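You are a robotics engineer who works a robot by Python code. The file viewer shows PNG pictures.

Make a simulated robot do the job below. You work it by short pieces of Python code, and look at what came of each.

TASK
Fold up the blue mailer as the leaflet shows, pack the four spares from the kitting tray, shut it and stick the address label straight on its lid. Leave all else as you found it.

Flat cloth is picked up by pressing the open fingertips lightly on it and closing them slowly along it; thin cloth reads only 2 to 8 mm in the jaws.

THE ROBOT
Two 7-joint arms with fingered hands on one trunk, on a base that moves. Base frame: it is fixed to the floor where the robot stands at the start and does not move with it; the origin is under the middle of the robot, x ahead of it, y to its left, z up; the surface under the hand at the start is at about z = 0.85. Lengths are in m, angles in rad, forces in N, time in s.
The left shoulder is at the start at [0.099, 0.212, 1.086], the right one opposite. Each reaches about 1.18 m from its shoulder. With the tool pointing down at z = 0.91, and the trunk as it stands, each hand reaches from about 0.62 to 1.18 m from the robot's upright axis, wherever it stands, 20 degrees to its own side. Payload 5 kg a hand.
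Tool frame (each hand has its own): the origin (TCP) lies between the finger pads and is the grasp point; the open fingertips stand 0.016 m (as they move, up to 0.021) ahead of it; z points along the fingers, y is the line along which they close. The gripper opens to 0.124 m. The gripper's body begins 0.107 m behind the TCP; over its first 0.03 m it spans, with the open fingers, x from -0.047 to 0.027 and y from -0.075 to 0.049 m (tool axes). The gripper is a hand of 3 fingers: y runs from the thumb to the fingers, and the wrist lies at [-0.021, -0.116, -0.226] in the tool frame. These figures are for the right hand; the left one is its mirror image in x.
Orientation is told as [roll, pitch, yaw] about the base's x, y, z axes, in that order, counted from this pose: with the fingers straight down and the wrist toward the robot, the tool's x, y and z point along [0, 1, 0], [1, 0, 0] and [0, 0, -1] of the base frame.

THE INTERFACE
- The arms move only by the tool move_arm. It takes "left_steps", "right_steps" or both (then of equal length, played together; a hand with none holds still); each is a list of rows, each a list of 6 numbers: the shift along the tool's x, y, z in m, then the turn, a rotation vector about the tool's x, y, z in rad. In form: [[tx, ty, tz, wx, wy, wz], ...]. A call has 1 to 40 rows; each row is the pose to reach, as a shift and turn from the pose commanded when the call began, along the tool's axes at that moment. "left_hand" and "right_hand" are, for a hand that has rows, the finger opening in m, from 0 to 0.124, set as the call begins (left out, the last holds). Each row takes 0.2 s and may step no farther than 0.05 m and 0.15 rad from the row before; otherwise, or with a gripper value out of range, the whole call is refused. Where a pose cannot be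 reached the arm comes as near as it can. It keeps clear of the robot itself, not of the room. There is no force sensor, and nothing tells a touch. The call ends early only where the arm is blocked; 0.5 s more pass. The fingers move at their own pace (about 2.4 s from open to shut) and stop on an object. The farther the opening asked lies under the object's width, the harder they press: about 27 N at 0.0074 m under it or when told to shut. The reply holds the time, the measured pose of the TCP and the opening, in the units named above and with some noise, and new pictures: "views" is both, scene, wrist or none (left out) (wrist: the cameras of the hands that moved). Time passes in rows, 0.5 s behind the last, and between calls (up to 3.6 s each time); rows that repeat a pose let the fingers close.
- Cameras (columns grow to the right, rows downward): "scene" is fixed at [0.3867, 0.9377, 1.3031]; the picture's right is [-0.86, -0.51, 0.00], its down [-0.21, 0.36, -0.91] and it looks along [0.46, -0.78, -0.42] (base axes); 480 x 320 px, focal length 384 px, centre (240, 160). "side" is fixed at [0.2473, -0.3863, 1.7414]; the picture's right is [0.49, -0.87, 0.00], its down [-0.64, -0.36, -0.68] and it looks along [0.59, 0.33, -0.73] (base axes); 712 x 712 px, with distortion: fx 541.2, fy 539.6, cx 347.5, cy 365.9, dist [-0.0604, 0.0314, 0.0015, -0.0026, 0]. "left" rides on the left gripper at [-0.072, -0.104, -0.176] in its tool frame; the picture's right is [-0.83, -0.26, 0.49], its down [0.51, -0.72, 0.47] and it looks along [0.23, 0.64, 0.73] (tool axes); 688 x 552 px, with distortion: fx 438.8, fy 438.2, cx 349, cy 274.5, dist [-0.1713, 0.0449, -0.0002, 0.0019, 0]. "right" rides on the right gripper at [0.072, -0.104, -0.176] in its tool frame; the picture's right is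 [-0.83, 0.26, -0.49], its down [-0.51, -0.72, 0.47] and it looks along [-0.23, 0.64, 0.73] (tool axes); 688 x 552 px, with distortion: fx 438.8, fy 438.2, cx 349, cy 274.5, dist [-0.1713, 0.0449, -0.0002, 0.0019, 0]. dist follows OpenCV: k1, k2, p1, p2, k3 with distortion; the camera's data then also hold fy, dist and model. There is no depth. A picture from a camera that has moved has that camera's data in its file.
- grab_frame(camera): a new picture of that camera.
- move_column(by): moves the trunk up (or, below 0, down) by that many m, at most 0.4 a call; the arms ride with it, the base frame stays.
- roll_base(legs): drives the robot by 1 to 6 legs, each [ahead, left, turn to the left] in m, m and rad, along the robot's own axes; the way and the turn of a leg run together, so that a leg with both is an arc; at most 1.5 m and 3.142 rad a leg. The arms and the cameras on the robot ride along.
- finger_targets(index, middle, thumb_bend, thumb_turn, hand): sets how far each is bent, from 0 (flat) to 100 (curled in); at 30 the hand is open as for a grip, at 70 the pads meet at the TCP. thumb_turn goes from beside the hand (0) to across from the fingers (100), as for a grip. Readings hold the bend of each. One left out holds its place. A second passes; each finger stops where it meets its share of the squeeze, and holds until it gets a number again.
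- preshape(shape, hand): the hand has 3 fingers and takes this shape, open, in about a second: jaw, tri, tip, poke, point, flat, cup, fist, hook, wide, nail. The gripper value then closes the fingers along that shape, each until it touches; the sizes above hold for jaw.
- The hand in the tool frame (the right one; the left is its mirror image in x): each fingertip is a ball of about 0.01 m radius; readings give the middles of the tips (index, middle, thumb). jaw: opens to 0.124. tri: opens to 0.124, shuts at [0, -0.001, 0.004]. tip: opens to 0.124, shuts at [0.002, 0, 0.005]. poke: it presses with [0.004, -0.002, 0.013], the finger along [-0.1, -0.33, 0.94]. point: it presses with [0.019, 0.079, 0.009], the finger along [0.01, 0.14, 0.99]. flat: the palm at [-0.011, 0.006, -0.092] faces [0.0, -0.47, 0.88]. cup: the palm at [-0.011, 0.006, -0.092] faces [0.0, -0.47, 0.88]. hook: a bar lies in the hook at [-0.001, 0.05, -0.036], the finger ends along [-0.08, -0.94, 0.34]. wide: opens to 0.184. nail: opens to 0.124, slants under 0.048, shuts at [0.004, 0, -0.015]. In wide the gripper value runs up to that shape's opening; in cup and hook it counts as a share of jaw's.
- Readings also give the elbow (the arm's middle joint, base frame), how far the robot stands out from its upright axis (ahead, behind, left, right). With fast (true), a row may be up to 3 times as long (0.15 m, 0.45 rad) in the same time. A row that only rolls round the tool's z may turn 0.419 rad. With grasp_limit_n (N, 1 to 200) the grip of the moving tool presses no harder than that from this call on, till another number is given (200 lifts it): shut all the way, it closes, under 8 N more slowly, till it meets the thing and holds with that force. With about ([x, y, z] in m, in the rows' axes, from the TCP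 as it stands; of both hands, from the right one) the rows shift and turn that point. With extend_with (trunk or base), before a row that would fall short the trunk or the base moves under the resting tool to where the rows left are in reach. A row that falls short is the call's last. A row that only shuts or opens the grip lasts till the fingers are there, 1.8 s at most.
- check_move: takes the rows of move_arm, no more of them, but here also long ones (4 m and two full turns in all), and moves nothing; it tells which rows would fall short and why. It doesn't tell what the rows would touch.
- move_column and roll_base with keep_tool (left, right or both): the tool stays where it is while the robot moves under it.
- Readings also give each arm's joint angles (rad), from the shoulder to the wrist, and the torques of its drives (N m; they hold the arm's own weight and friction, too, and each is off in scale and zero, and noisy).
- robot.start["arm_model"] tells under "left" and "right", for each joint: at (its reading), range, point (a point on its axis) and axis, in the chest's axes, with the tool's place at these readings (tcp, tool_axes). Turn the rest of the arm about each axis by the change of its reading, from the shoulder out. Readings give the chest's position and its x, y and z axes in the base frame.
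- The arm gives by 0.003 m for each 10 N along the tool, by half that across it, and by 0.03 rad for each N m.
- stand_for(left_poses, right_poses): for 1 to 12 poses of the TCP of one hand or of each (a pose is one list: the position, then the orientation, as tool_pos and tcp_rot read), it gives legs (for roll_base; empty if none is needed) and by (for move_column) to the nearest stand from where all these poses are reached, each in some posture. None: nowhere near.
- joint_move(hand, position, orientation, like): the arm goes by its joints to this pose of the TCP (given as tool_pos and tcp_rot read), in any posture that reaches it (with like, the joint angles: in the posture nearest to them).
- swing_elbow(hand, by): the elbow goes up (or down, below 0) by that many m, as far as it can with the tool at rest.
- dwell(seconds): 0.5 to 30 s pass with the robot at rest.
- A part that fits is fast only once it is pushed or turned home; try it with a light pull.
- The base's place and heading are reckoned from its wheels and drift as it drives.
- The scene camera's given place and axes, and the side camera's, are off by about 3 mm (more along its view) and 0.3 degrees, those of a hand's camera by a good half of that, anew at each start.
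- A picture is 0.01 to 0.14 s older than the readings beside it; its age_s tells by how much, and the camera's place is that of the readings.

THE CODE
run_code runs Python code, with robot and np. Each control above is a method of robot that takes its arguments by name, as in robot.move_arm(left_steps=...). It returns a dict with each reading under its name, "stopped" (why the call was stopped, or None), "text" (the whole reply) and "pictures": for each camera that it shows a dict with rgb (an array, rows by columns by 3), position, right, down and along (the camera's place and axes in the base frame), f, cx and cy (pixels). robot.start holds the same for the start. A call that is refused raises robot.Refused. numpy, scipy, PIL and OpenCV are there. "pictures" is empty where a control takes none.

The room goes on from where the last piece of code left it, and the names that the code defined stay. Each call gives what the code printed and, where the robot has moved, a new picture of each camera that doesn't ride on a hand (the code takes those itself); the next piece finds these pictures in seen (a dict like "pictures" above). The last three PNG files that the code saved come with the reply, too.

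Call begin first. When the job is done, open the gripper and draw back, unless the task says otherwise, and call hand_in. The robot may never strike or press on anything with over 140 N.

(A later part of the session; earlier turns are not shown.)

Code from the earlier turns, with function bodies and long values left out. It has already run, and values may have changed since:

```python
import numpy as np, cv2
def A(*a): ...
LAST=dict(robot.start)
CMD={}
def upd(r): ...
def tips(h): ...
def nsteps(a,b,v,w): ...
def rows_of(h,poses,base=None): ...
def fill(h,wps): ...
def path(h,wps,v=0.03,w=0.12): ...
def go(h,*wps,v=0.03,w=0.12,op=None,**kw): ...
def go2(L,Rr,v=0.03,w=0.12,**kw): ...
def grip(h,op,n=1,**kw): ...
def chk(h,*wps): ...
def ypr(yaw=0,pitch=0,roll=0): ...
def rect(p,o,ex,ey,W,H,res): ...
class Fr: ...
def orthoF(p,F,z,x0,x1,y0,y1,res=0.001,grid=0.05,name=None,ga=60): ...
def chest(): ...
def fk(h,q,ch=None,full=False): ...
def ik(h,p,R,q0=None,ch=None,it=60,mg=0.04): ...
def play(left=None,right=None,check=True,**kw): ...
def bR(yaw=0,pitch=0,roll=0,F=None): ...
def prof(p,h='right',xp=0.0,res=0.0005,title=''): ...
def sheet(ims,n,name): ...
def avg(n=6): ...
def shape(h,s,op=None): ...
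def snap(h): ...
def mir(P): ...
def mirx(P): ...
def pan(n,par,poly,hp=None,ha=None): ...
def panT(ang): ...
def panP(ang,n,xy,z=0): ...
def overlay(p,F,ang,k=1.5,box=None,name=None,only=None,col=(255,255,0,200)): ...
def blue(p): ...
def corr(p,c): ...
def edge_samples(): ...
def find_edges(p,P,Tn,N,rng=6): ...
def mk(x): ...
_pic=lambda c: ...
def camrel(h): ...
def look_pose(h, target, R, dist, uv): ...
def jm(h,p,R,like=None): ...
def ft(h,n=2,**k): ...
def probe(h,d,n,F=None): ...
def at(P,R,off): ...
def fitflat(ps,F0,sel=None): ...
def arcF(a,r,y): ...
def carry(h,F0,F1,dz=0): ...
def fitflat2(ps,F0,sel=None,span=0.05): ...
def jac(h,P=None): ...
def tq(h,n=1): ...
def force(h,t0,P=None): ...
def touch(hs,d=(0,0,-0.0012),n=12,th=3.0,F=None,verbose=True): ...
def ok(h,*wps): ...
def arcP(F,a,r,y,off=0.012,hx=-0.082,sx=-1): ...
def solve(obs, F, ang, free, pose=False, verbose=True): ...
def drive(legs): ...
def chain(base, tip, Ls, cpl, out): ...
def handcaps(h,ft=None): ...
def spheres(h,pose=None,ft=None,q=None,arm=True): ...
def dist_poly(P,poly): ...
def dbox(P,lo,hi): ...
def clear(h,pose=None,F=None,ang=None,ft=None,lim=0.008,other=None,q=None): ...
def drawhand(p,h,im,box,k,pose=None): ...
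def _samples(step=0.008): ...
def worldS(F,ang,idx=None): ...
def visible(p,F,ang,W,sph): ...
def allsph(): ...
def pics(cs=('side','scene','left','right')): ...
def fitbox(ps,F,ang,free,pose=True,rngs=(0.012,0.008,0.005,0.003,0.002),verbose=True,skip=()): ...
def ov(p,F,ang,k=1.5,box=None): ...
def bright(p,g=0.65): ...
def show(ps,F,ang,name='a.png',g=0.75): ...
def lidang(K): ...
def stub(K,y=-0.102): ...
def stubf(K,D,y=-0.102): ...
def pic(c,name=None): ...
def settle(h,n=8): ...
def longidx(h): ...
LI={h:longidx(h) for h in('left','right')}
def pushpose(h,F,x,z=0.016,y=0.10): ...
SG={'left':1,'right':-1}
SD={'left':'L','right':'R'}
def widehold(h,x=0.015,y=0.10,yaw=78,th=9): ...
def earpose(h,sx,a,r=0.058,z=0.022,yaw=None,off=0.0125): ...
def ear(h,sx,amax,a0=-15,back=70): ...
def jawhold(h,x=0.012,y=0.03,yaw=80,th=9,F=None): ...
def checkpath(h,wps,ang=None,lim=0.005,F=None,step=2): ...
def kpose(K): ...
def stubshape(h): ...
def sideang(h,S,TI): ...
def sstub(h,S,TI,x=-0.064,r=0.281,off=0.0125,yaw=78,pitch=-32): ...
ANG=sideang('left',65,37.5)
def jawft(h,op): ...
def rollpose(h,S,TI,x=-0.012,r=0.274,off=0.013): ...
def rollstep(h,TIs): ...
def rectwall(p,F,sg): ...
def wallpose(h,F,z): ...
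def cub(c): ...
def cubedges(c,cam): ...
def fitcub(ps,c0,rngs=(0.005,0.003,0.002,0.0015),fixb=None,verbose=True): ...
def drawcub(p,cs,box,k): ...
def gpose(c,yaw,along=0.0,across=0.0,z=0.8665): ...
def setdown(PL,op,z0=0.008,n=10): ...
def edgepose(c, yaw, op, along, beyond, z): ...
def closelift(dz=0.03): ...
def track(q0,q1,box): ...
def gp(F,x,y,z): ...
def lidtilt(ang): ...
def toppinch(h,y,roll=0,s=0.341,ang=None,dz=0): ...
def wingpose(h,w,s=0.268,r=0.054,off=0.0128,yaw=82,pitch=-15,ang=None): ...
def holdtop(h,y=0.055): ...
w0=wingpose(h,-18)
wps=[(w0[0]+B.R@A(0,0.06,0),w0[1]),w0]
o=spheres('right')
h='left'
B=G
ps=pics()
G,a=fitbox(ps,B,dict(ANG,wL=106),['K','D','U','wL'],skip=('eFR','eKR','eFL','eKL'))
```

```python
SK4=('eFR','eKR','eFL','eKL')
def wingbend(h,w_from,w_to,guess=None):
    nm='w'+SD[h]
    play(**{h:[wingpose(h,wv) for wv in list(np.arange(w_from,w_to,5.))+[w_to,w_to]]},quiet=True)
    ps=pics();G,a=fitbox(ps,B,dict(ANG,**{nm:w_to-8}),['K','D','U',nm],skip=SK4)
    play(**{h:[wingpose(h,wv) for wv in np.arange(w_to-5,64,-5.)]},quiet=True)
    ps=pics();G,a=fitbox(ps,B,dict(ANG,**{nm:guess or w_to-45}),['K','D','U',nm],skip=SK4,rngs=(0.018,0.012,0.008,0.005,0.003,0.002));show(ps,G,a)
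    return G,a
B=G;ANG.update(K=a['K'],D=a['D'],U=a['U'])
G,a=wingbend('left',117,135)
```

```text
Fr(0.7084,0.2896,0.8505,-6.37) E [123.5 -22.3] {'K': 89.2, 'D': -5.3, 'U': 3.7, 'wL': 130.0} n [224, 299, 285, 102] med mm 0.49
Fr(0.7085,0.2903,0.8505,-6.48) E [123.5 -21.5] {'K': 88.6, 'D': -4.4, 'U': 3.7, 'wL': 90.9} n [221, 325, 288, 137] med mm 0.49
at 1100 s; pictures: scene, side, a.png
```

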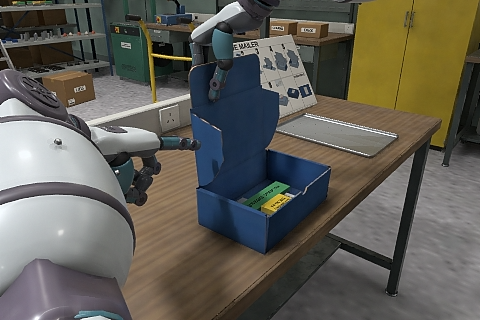

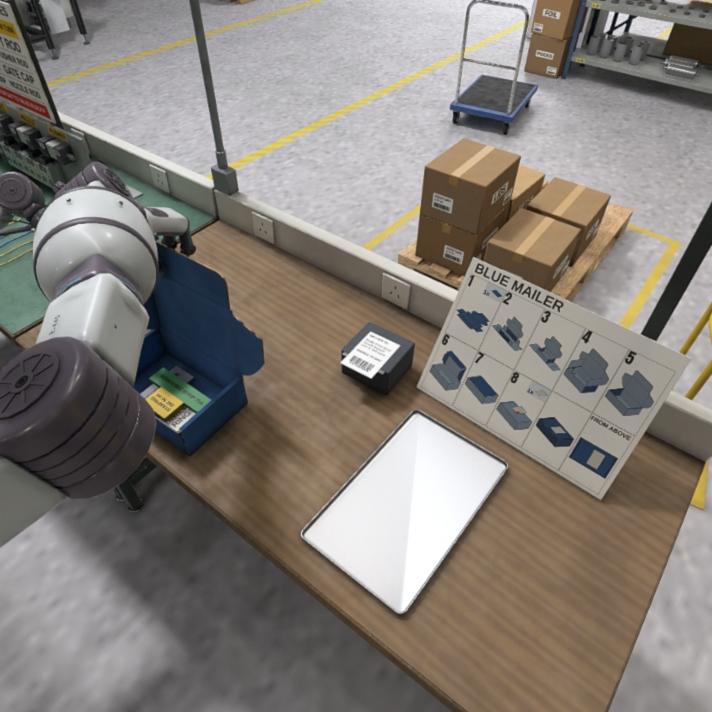

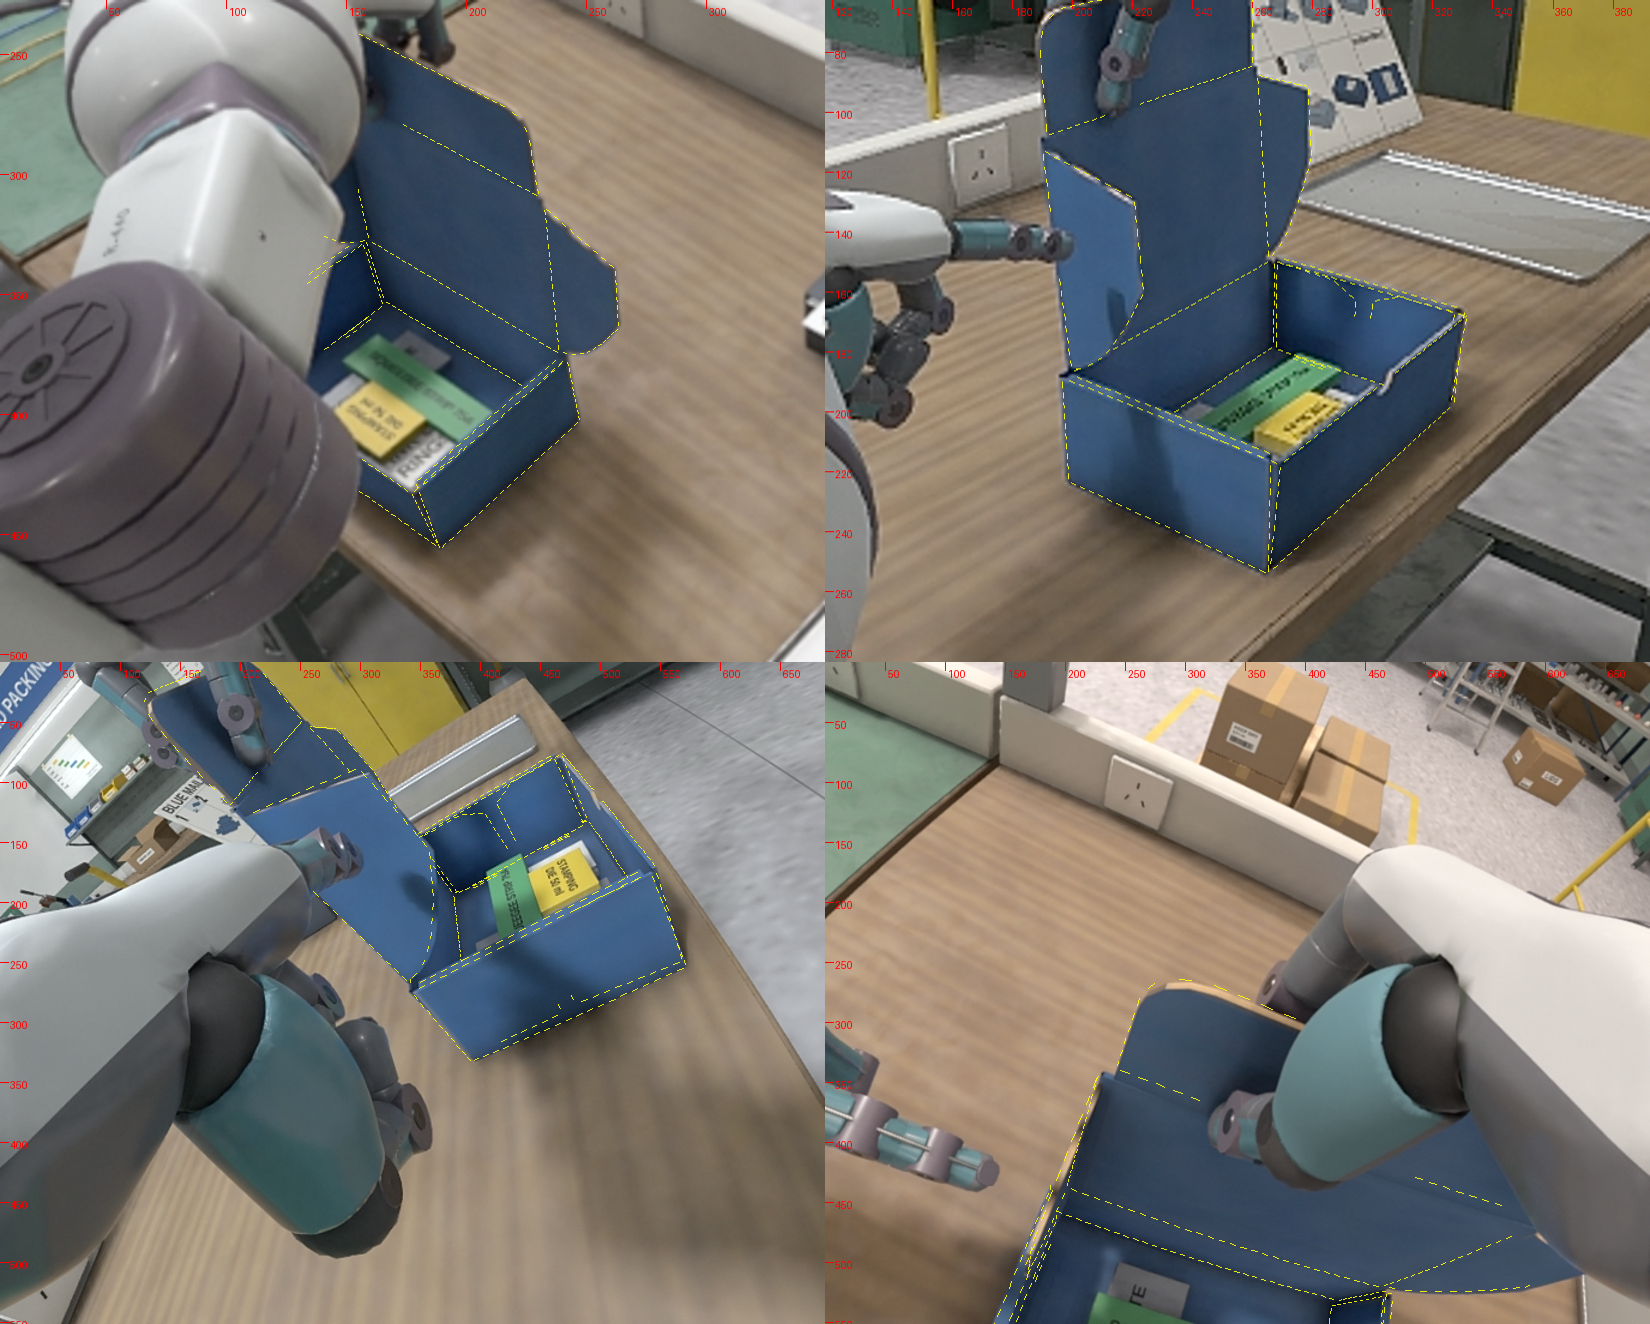

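```python
G,a=wingbend('left',70,138.5,guess=93)
B=G;ANG.update(K=a['K'],D=a['D'],U=a['U'],wL=a['wL'])
go('left',CMD['left'][0]+B.R@A(-0.03,0.06,0.03),quiet=True)
p,R=CMD['right'];go('right',p+A(0,0,0.004),v=0.002,quiet=True);grip('right',0.05,n=2,quiet=True);upd(robot.dwell(seconds=1.2))
go('right',p+A(0,0,0.11),v=0.02,quiet=True)
wps=[(B.w(-0.04,-0.15,0.36),bR(30,0,F=B)),(B.w(-0.03,-0.30,0.18),bR(82,-15,F=B))];checkpath('right',wps);go('right',*wps,quiet=True)
LI['right']=longidx('right');shape('left','jaw',0.05);upd(robot.dwell(seconds=2));settle('right');settle('left');LI['right']=np.array(LAST['right_fingertips'][0]);print(LI,LAST['right_bend'],LAST['left_fingertips'])
ps=pics();G,a=fitbox(ps,B,ANG,['F','K','D','U','wL','wR'],skip=SK4);show(ps,G,a)
```

```text
Fr(0.7084,0.2897,0.8505,-6.48) E [123.5 -22.2] {'K': 89.3, 'D': -5.5, 'U': 3.9, 'wL': 134.8} n [227, 304, 274, 111] med mm 0.48
Fr(0.7087,0.2903,0.8505,-6.54) E [123.7 -21.5] {'K': 88.6, 'D': -4.4, 'U': 3.9, 'wL': 95.7} n [216, 325, 290, 149] med mm 0.47
right [[0.0165, 0.1197, -0.0306], [-0.0133, -0.004, -0.0566], [0.0109, 0.0003, -0.0468]] [0.0, 93.0, 100.0, 97.0]
{'left': array([-0.0161,  0.1209, -0.0319]), 'right': array([ 0.0165,  0.1197, -0.0306])} [0.0, 93.0, 100.0, 97.0] [[-0.0079, 0.034, 0.0053], [0.0165, 0.0353, 0.0039], [0.0002, -0.0366, 0.0035]]
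Fr(0.7081,0.2896,0.8505,-6.48) E [123.2 -22.3] {'F': 86.9, 'K': 87.2, 'D': -2.0, 'U': 2.0, 'wL': 96.8, 'wR': 0.3} n [325, 338, 299, 280] med mm 0.54
at 1134 s; pictures: scene, side, a.png
```

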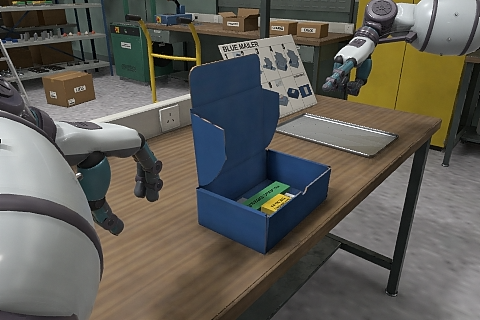

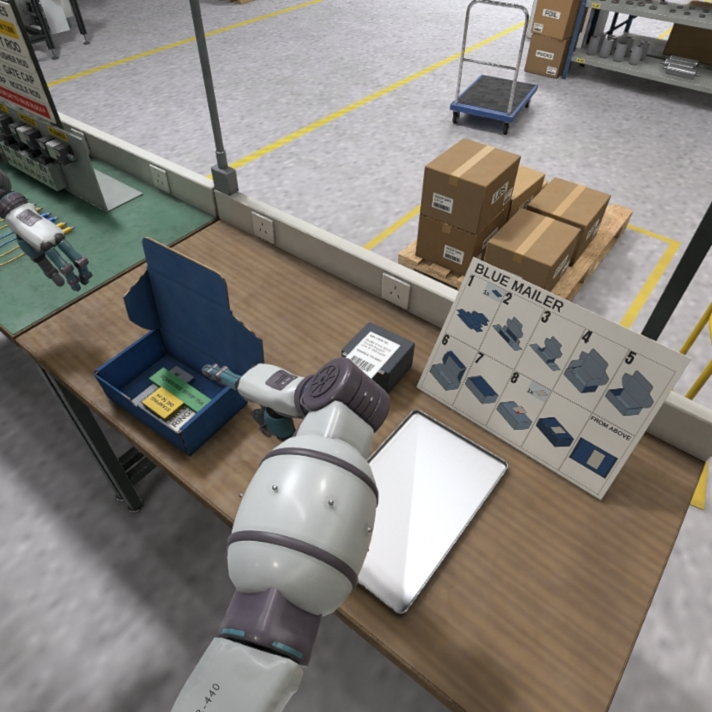

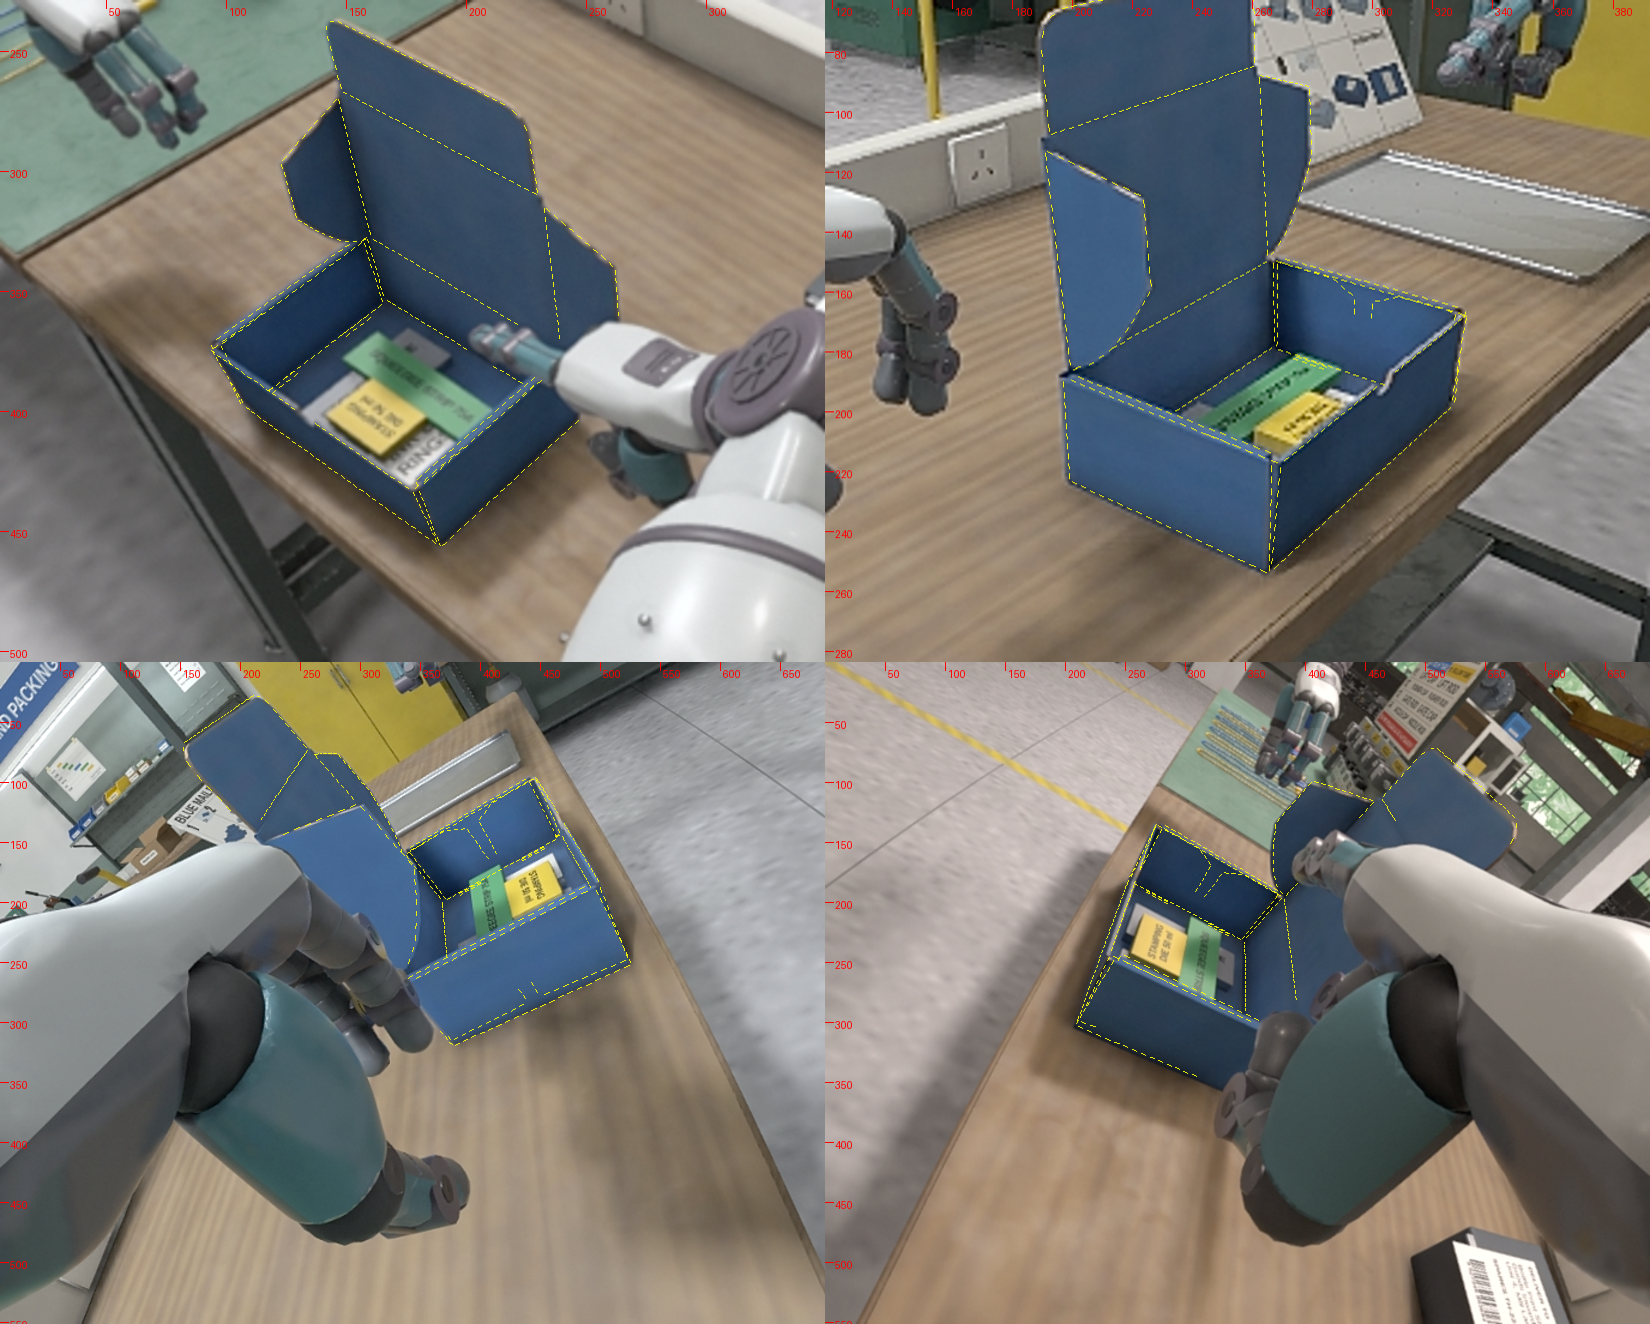

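```python
B=G;ANG.update({k:a[k] for k in ('F','K','D','U','wL','wR')})
go('left',(B.w(-0.05,0.26,0.26),bR(-60,-5,F=B)),quiet=True)
holdtop('left');touch(['left'],d=(0,0,-0.001),n=6,th=4.5,F=B)
h='right';w0=wingpose(h,-16);wps=[(B.w(-0.03,-0.35,0.16),w0[1]),(w0[0]+B.R@A(0,-0.06,0),w0[1]),w0]
assert checkpath(h,wps,lim=0.004)
go(h,*wps,v=0.025,quiet=True)
ps=pics();G,a=fitbox(ps,B,ANG,['K','D','U','wL','wR'],skip=SK4);B=G;ANG.update({k:a[k] for k in ('K','D','U')})
play(right=[wingpose(h,wv) for wv in list(np.arange(-10,81,5.))],quiet=True)
ps=pics();G,a=fitbox(ps,B,dict(ANG,wR=72),['K','D','U','wR'],skip=SK4);show(ps,G,a)
```

```text
left 0.0 [[106.0, -65.5, 258.4], [106.4, -38.9, 255.2], [88.8, -56.0, 259.7]]
left cmd [101.4 -54.2 259.7] lag 2.1 f 3.1 | 
left cmd [101.4 -54.2 258.7] lag 1.7 f 5.8 | 
left touch tips [[105.3, -61.9, 256.2], [106.0, -39.7, 253.6], [89.0, -55.2, 258.3]]
Fr(0.7091,0.2881,0.8505,-6.81) E [124.5 -23.6] {'K': 87.2, 'D': -0.5, 'U': -0.4, 'wL': 97.5, 'wR': -0.2} n [336, 49, 123, 287] med mm 0.5
Fr(0.7086,0.2884,0.8505,-7.05) E [123.9 -23.3] {'K': 86.6, 'D': 0.3, 'U': -0.8, 'wR': 78.7} n [344, 52, 140, 307] med mm 0.52
at 1155 s; pictures: scene, side, a.png
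```

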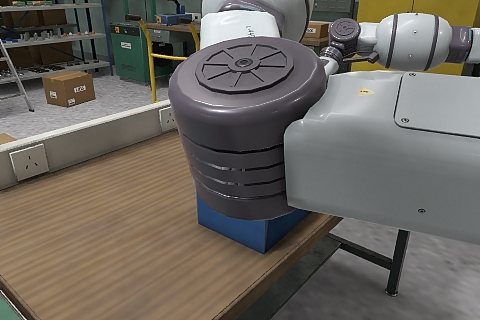

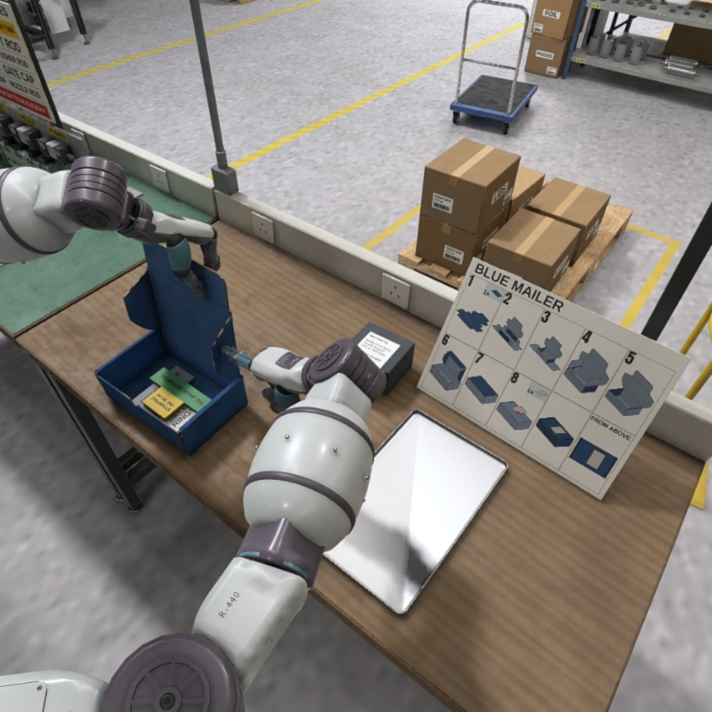

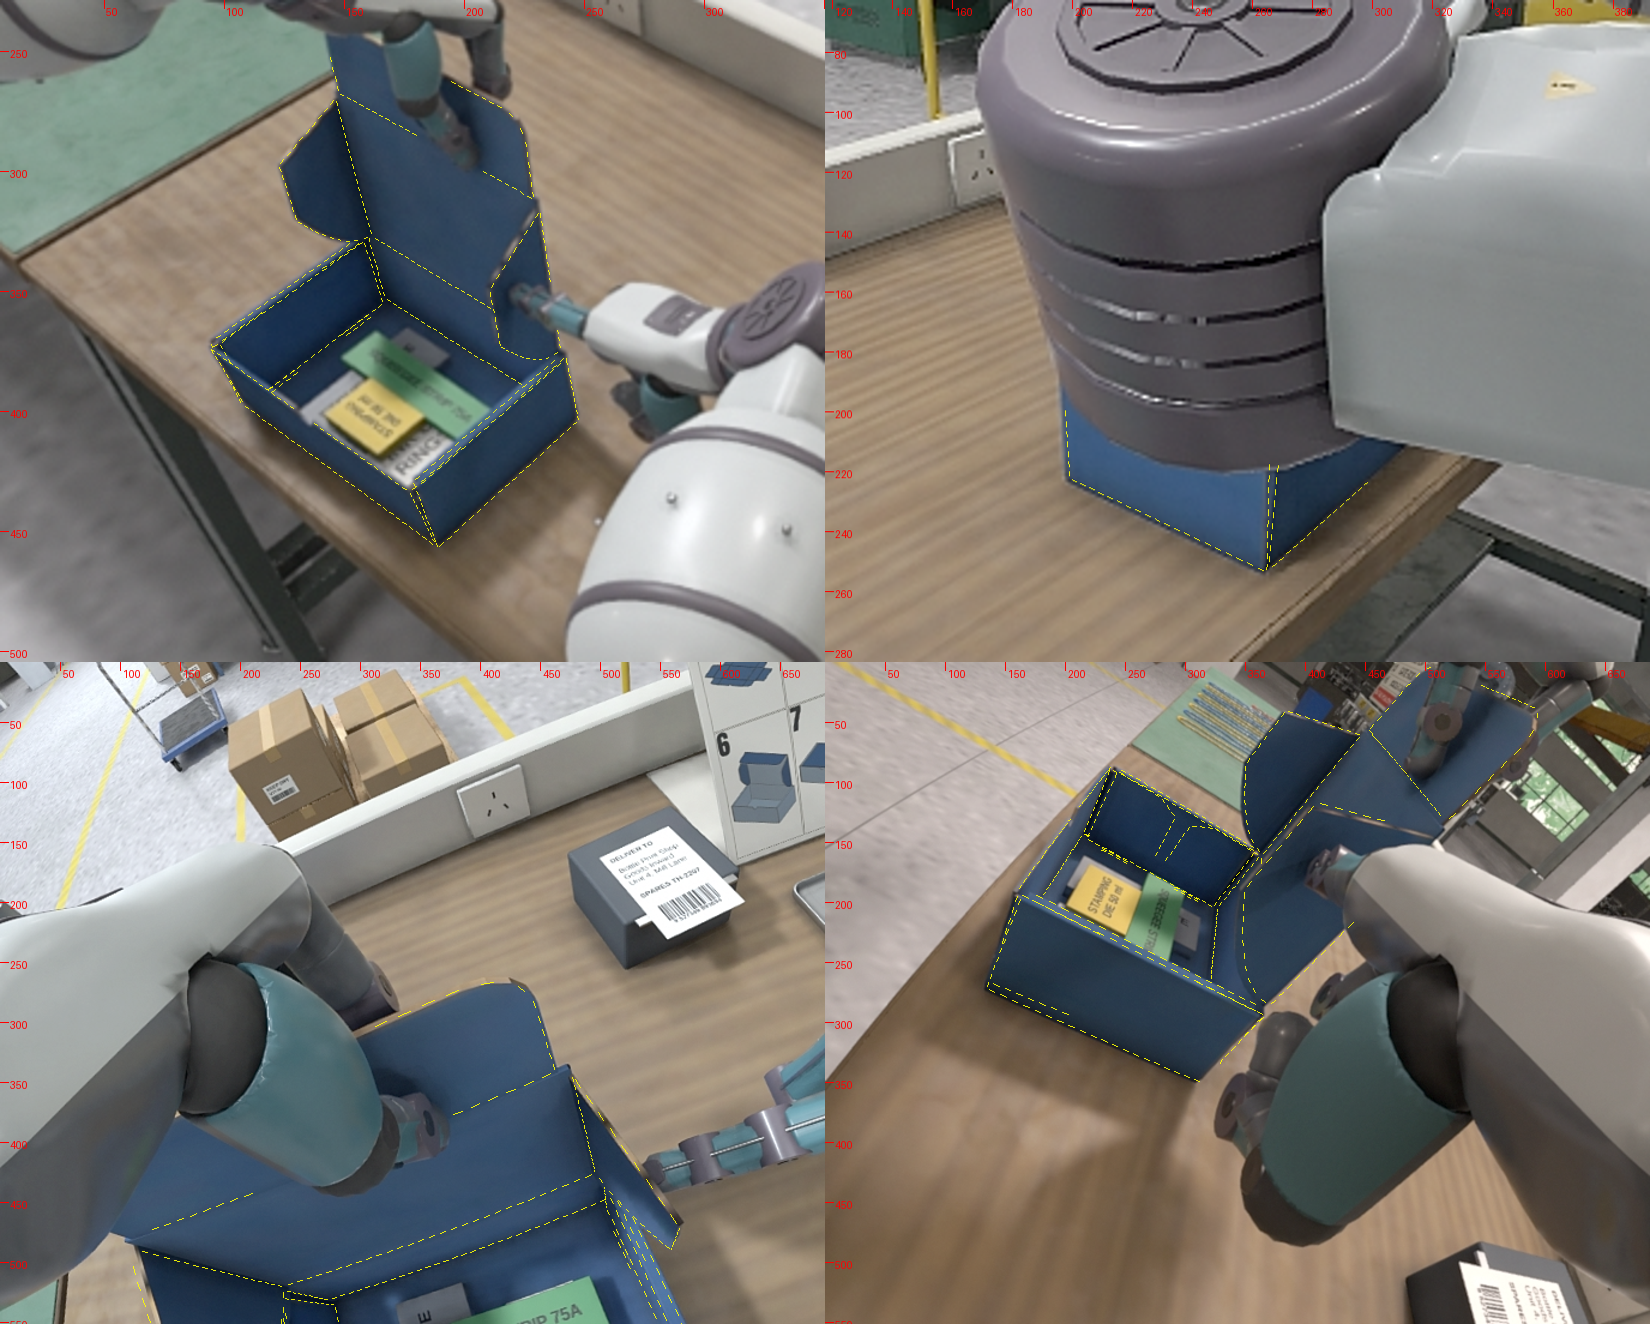

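```python
B=G;ANG.update({k:a[k] for k in ('K','D','U')})
G,a=wingbend('right',85,131,guess=90)
```

```text
Fr(0.7093,0.2882,0.8505,-7.02) E [124.6 -23.5] {'K': 86.8, 'D': 0.2, 'U': -1.6, 'wR': 128.2} n [322, 50, 106, 269] med mm 0.56
Fr(0.7093,0.2880,0.8505,-7.21) E [124.7 -23.6] {'K': 86.6, 'D': 1.1, 'U': -3.3, 'wR': 92.8} n [343, 49, 124, 297] med mm 0.51
at 1161 s; pictures: scene, side, a.png
```

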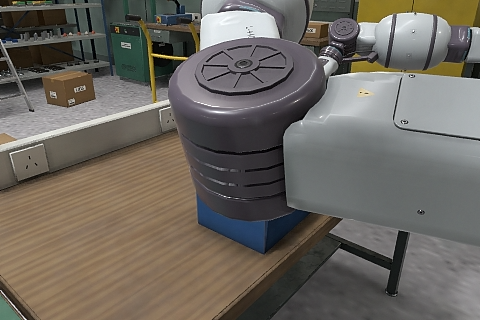

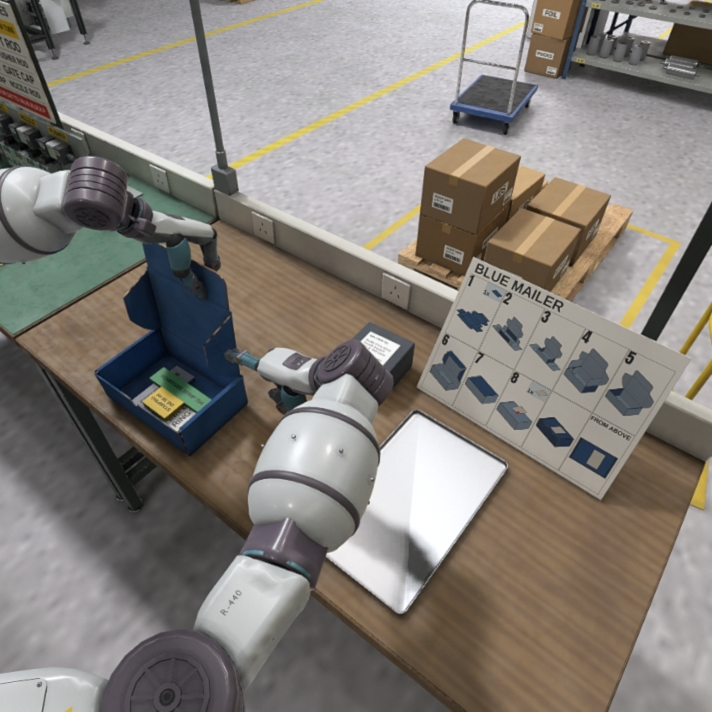

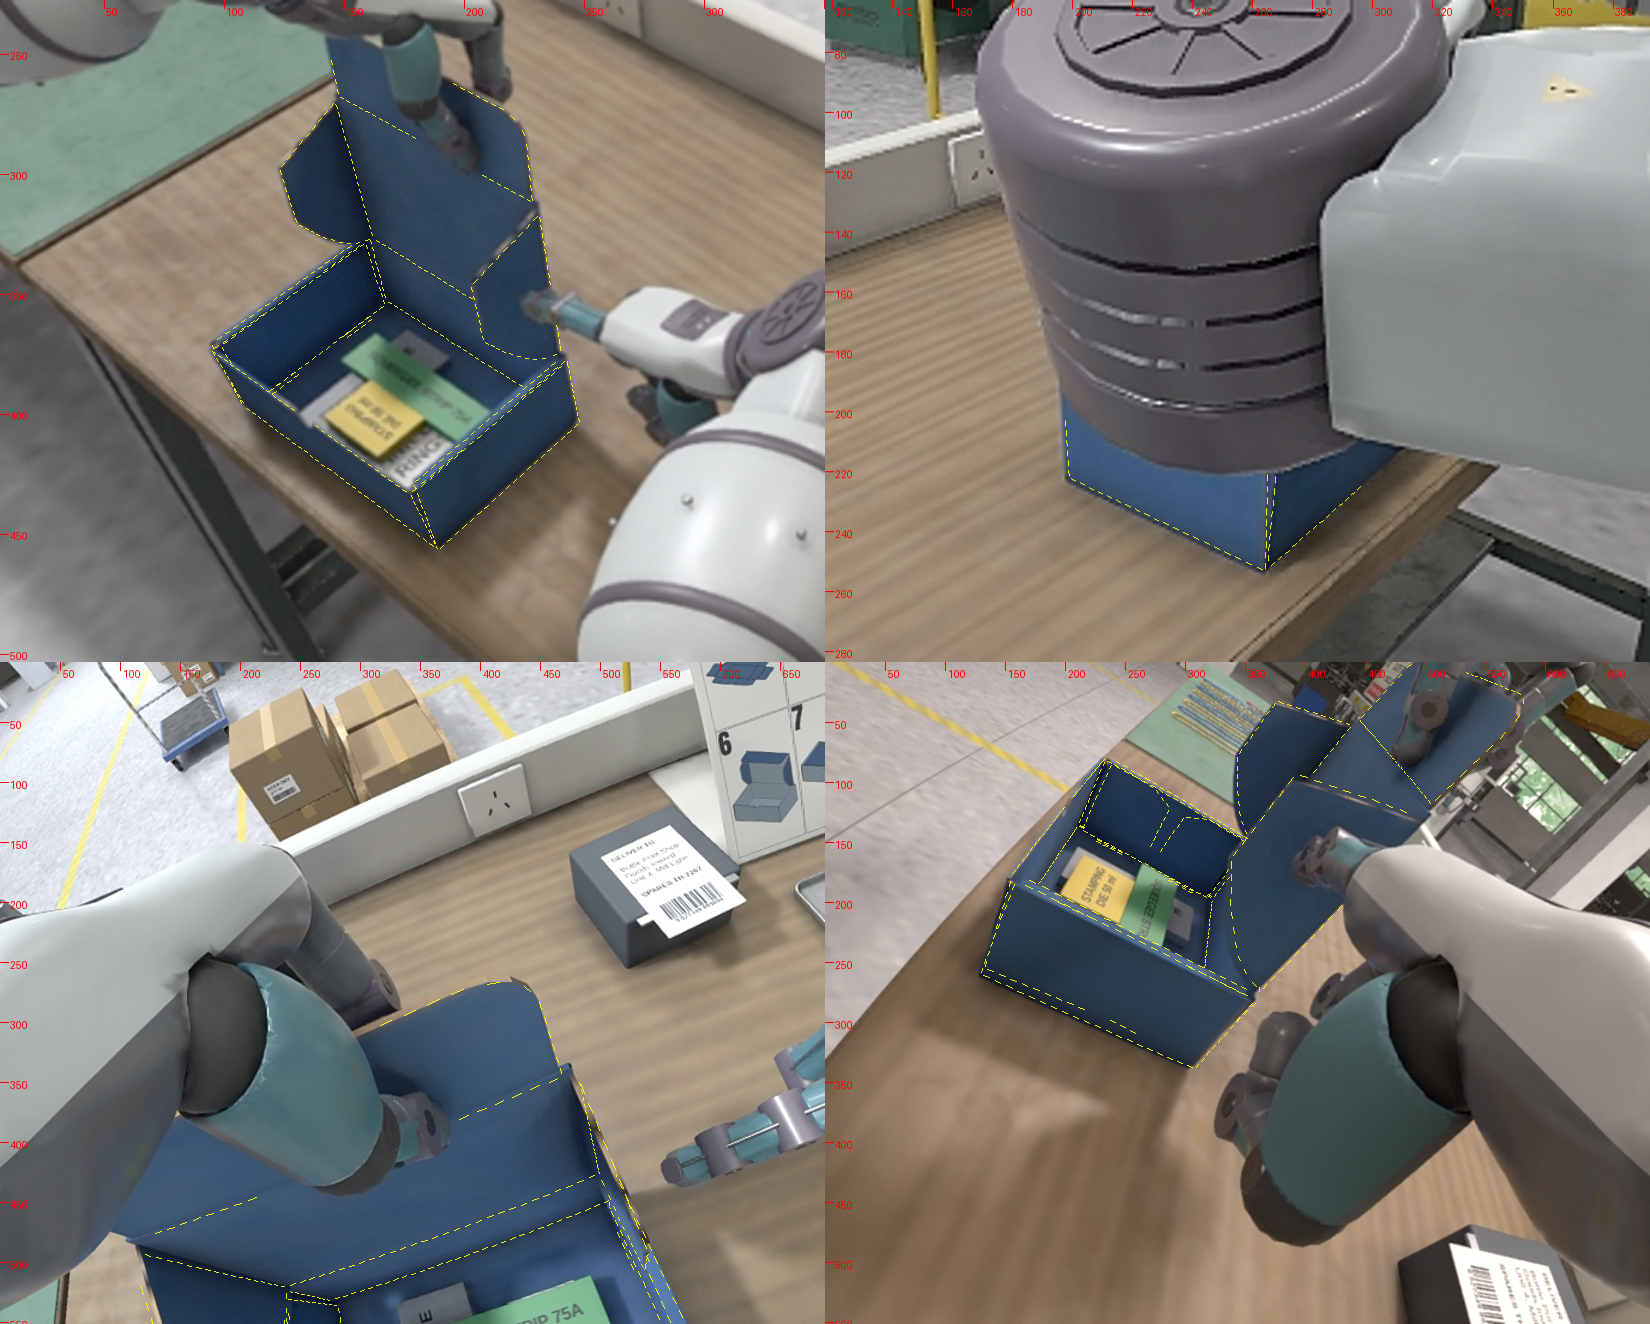

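```python
B=G;ANG.update({k:a[k] for k in ('K','D','U','wR')})
go('right',CMD['right'][0]+B.R@A(-0.02,-0.06,0.05),quiet=True)
p,R=CMD['left'];go('left',p+A(0,0,0.004),v=0.002,quiet=True);grip('left',0.05,n=2,quiet=True);upd(robot.dwell(seconds=1.2))
go('left',p+A(0,0,0.11),v=0.02,quiet=True)
wps=[(B.w(-0.06,0.08,0.35),bR(-20,-20,F=B)),(B.w(-0.14,0.12,0.18),bR(-25,-45,F=B))];checkpath('left',wps);print(ok('left',*wps));go('left',*wps,quiet=True)
longidx('left');upd(robot.dwell(seconds=2));settle('left');LI['left']=np.array(LAST['left_fingertips'][0]);print(LI,LAST['left_bend'])
ps=pics();G,a=fitbox(ps,B,ANG,['F','K','D','U','wL','wR'],skip=SK4);show(ps,G,a);B=G;ANG.update({k:a[k] for k in ('F','K','D','U','wL','wR')})
def tuckpose(U,D=None,y=-0.012,s=0.384,off=0.0128,yaw=85,pitch=10,h='right'):
    ang=dict(ANG,U=U,D=ANG['D'] if D is None else D)
    return at(B.w(panP(ang,'U',(s,y),-off)),bR(-SG[h]*yaw,pitch,F=B),LI[h])
def suppose(s,y=0.010,off=0.0105):
    return at(B.w(panP(ANG,'D',(s,y),off)),bR(-22,-48,F=B),LI['left'])
def sS(U): return np.interp(U,[45,85],[0.303,0.272])
for U in (-15,0,20,45,65,85,105,112):
    an=dict(ANG,U=max(U,0));wr=tuckpose(U);wl=suppose(sS(U))
    print(U,ok('right',wr)[:60],clear('right',wr,B,an,other=spheres('left',wl),lim=0.012),'||',ok('left',wl)[:60],clear('left',wl,B,an,lim=0.012))
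```

```text
left hand would fall short: row 2 (row 2: joint 4 at its end (1 is at the shoulder); short by 0.025 m and 0.052 rad; the last pose is in reach with the trunk moved by 0.0
Traceback (most recent call last):
  File "code134", line 5, in <module>
    wps=[(B.w(-0.06,0.08,0.35),bR(-20,-20,F=B)),(B.w(-0.14,0.12,0.18),bR(-25,-45,F=B))];checkpath('left',wps);print(ok('left',*wps));go('left',*wps,quiet=True)
                                                                                                                                     ~~^^^^^^^^^^^^^^^^^^^^^^^^
RuntimeError: NOT MOVED: left hand would fall short: row 14 (row 14: joint 4 at its end (1 is at the shoulder); short by 0.024 m and 0.052 rad; the last pose is in reach with the trunk moved by 0.05 m; with extend_with the robot looks for a place from which the rows are in reach)
left fingertips at the last pose, as now bent (base frame): [[0.604, 0.403, 1.051], [0.617, 0.424, 1.051], [0.565, 0.438, 1.002]]
at 1168 s; pictures: scene, side
```

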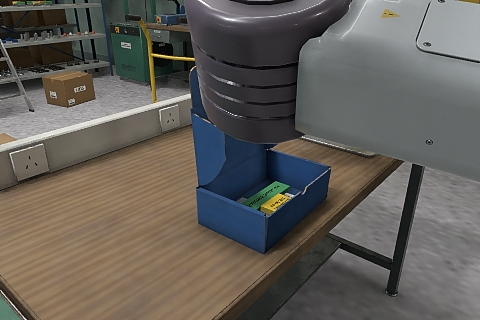

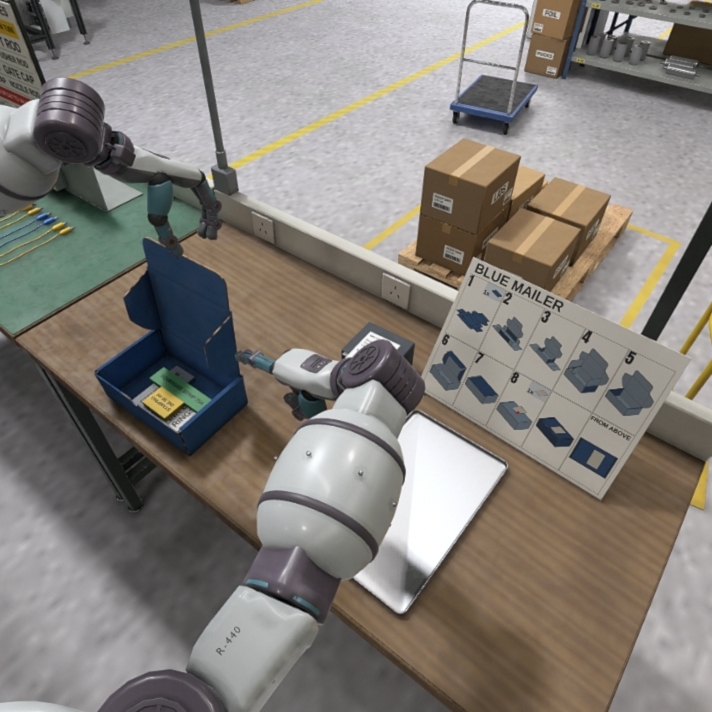

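```python
def tuckpose(U,D=None,y=-0.012,s=0.384,off=0.0128,yaw=85,pitch=10,h='right'):
    ang=dict(ANG,U=U,D=ANG['D'] if D is None else D)
    return at(B.w(panP(ang,'U',(s,y),-off)),bR(-SG[h]*yaw,pitch,F=B),LI[h])
def suppose(s,y=0.010,off=0.0105,yaw=-35,pitch=-48):
    return at(B.w(panP(ANG,'D',(s,y),off)),bR(yaw,pitch,F=B),LI['left'])
def sS(U): return np.interp(U,[45,85],[0.303,0.272])
ftL=np.array([LI['left'],[0.0129,-0.004,-0.0568],[-0.0079,-0.0041,-0.0496]])
for yaw in (-20,-30,-40):
    for off in (0.09,0.0105):
        wl=suppose(0.30,off=off,yaw=yaw);print(yaw,off,(B.l(wl[0])*1000).round(0),ok('left',wl)[:90],'|',clear('left',wl,B,dict(ANG,U=0),ft=ftL,lim=0.012))
for U in (-15,0,20,45,65,85,105,112):
    an=dict(ANG,U=max(U,0));wr=tuckpose(U);wl=suppose(sS(U),yaw=-30)
    print(U,ok('right',wr)[:60],clear('right',wr,B,an,other=spheres('left',wl,ft=ftL),lim=0.012),'||',clear('left',wl,B,an,ft=ftL,lim=0.012))
```

```text
-20 0.09 [-46.  45. 112.] OK | 
-20 0.0105 [ 34.  45. 109.] OK | D:i3 1
-30 0.09 [-39.  53. 112.] OK | 
-30 0.0105 [ 41.  53. 109.] OK | D:i3 1 | wL:palm 6
-40 0.09 [-31.  59. 112.] OK | 
-40 0.0105 [ 49.  59. 109.] OK | D:i3 1 | wL:m1 1,m3 3,palm -14
-15 OK  || D:i3 1 | wL:palm 6
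0 OK U:i2 1,i3 1 || D:i3 1 | wL:palm 6
20 OK U:i2 7,i3 1 || D:i3 1 | wL:palm 6
45 OK U:i3 1 || D:i3 1 | wL:palm 6
65 OK U:i3 1 || D:i3 1 | wL:palm 6
85 OK U:i3 0 || D:i3 1 | wL:palm 6
105 OK U:i3 0 || D:i3 1 | wL:palm 6
112 OK U:i3 -0 || D:i3 1 | wL:palm 6
at 1168 s; pictures: scene, side
```

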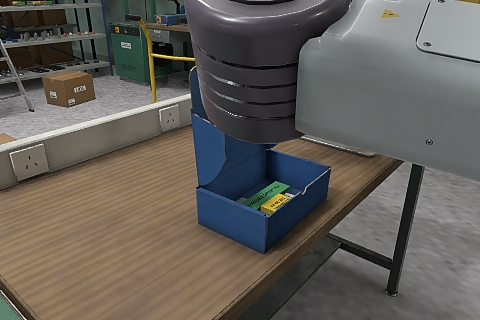

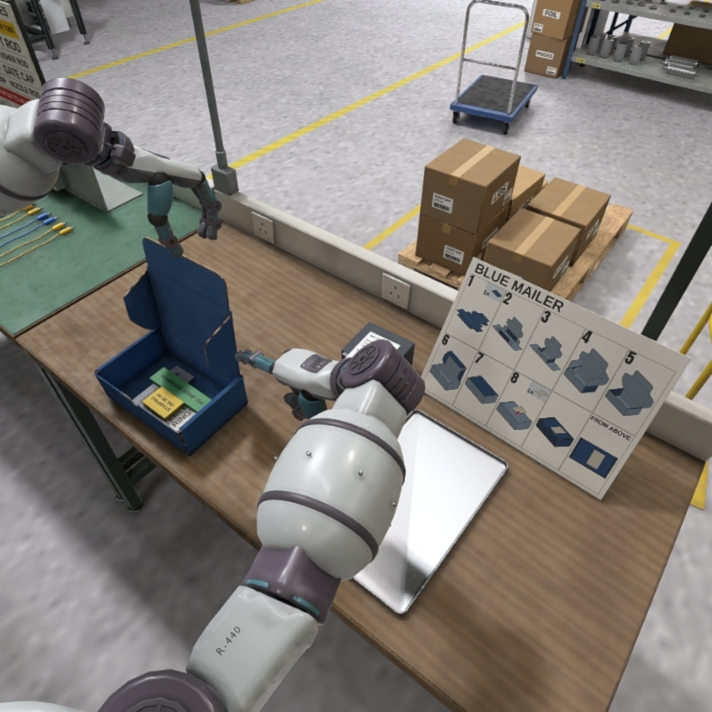

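```python
wps=[(B.w(-0.03,0.05,0.34),bR(-20,-20,F=B)),(B.w(-0.05,0.045,0.22),bR(-20,-45,F=B)),(B.w(-0.05,0.045,0.16),bR(-20,-48,F=B))]
checkpath('left',wps);print(ok('left',*wps));go('left',*wps,quiet=True)
longidx('left');upd(robot.dwell(seconds=2));settle('left');LI['left']=np.array(LAST['left_fingertips'][0]);print(LI,LAST['left_bend'])
ps=pics();G,a=fitbox(ps,B,ANG,['F','K','D','U','wL','wR'],skip=SK4);B=G;ANG.update({k:a[k] for k in ('F','K','D','U','wL','wR')})
wps=[suppose(0.303,off=0.06,yaw=-20),suppose(0.303,off=0.012,yaw=-20)];checkpath('left',wps);go('left',*wps,v=0.015,quiet=True)
w0=tuckpose(-18);wps=[(B.w(0.05,-0.28,0.33),bR(85,0,F=B)),(w0[0]+B.R@A(0.01,-0.05,0.05),w0[1]),w0];checkpath('right',wps);go('right',*wps,v=0.025,quiet=True)
ps=pics();G,a=fitbox(ps,B,ANG,['K','D','U'],skip=SK4);show(ps,G,a)
```

```text
OK
left [[-0.0163, 0.1186, -0.0297], [0.0127, -0.0043, -0.0564], [-0.009, -0.0035, -0.0497]] [0.0, 93.0, 100.0, 100.0]
{'left': array([-0.0163,  0.1186, -0.0297]), 'right': array([ 0.0165,  0.1197, -0.0306])} [0.0, 93.0, 100.0, 100.0]
Fr(0.7086,0.2895,0.8505,-7.11) E [123.8 -22.3] {'F': 87.0, 'K': 86.3, 'D': 0.5, 'U': -1.0, 'wL': 97.1, 'wR': 89.2} n [345, 254, 162, 333] med mm 0.52
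Fr(0.7076,0.2883,0.8505,-6.63) E [123.  -23.6] {'K': 86.6, 'D': -0.4, 'U': 1.9} n [110, 181, 134, 280] med mm 0.53
at 1187 s; pictures: scene, side, a.png
```

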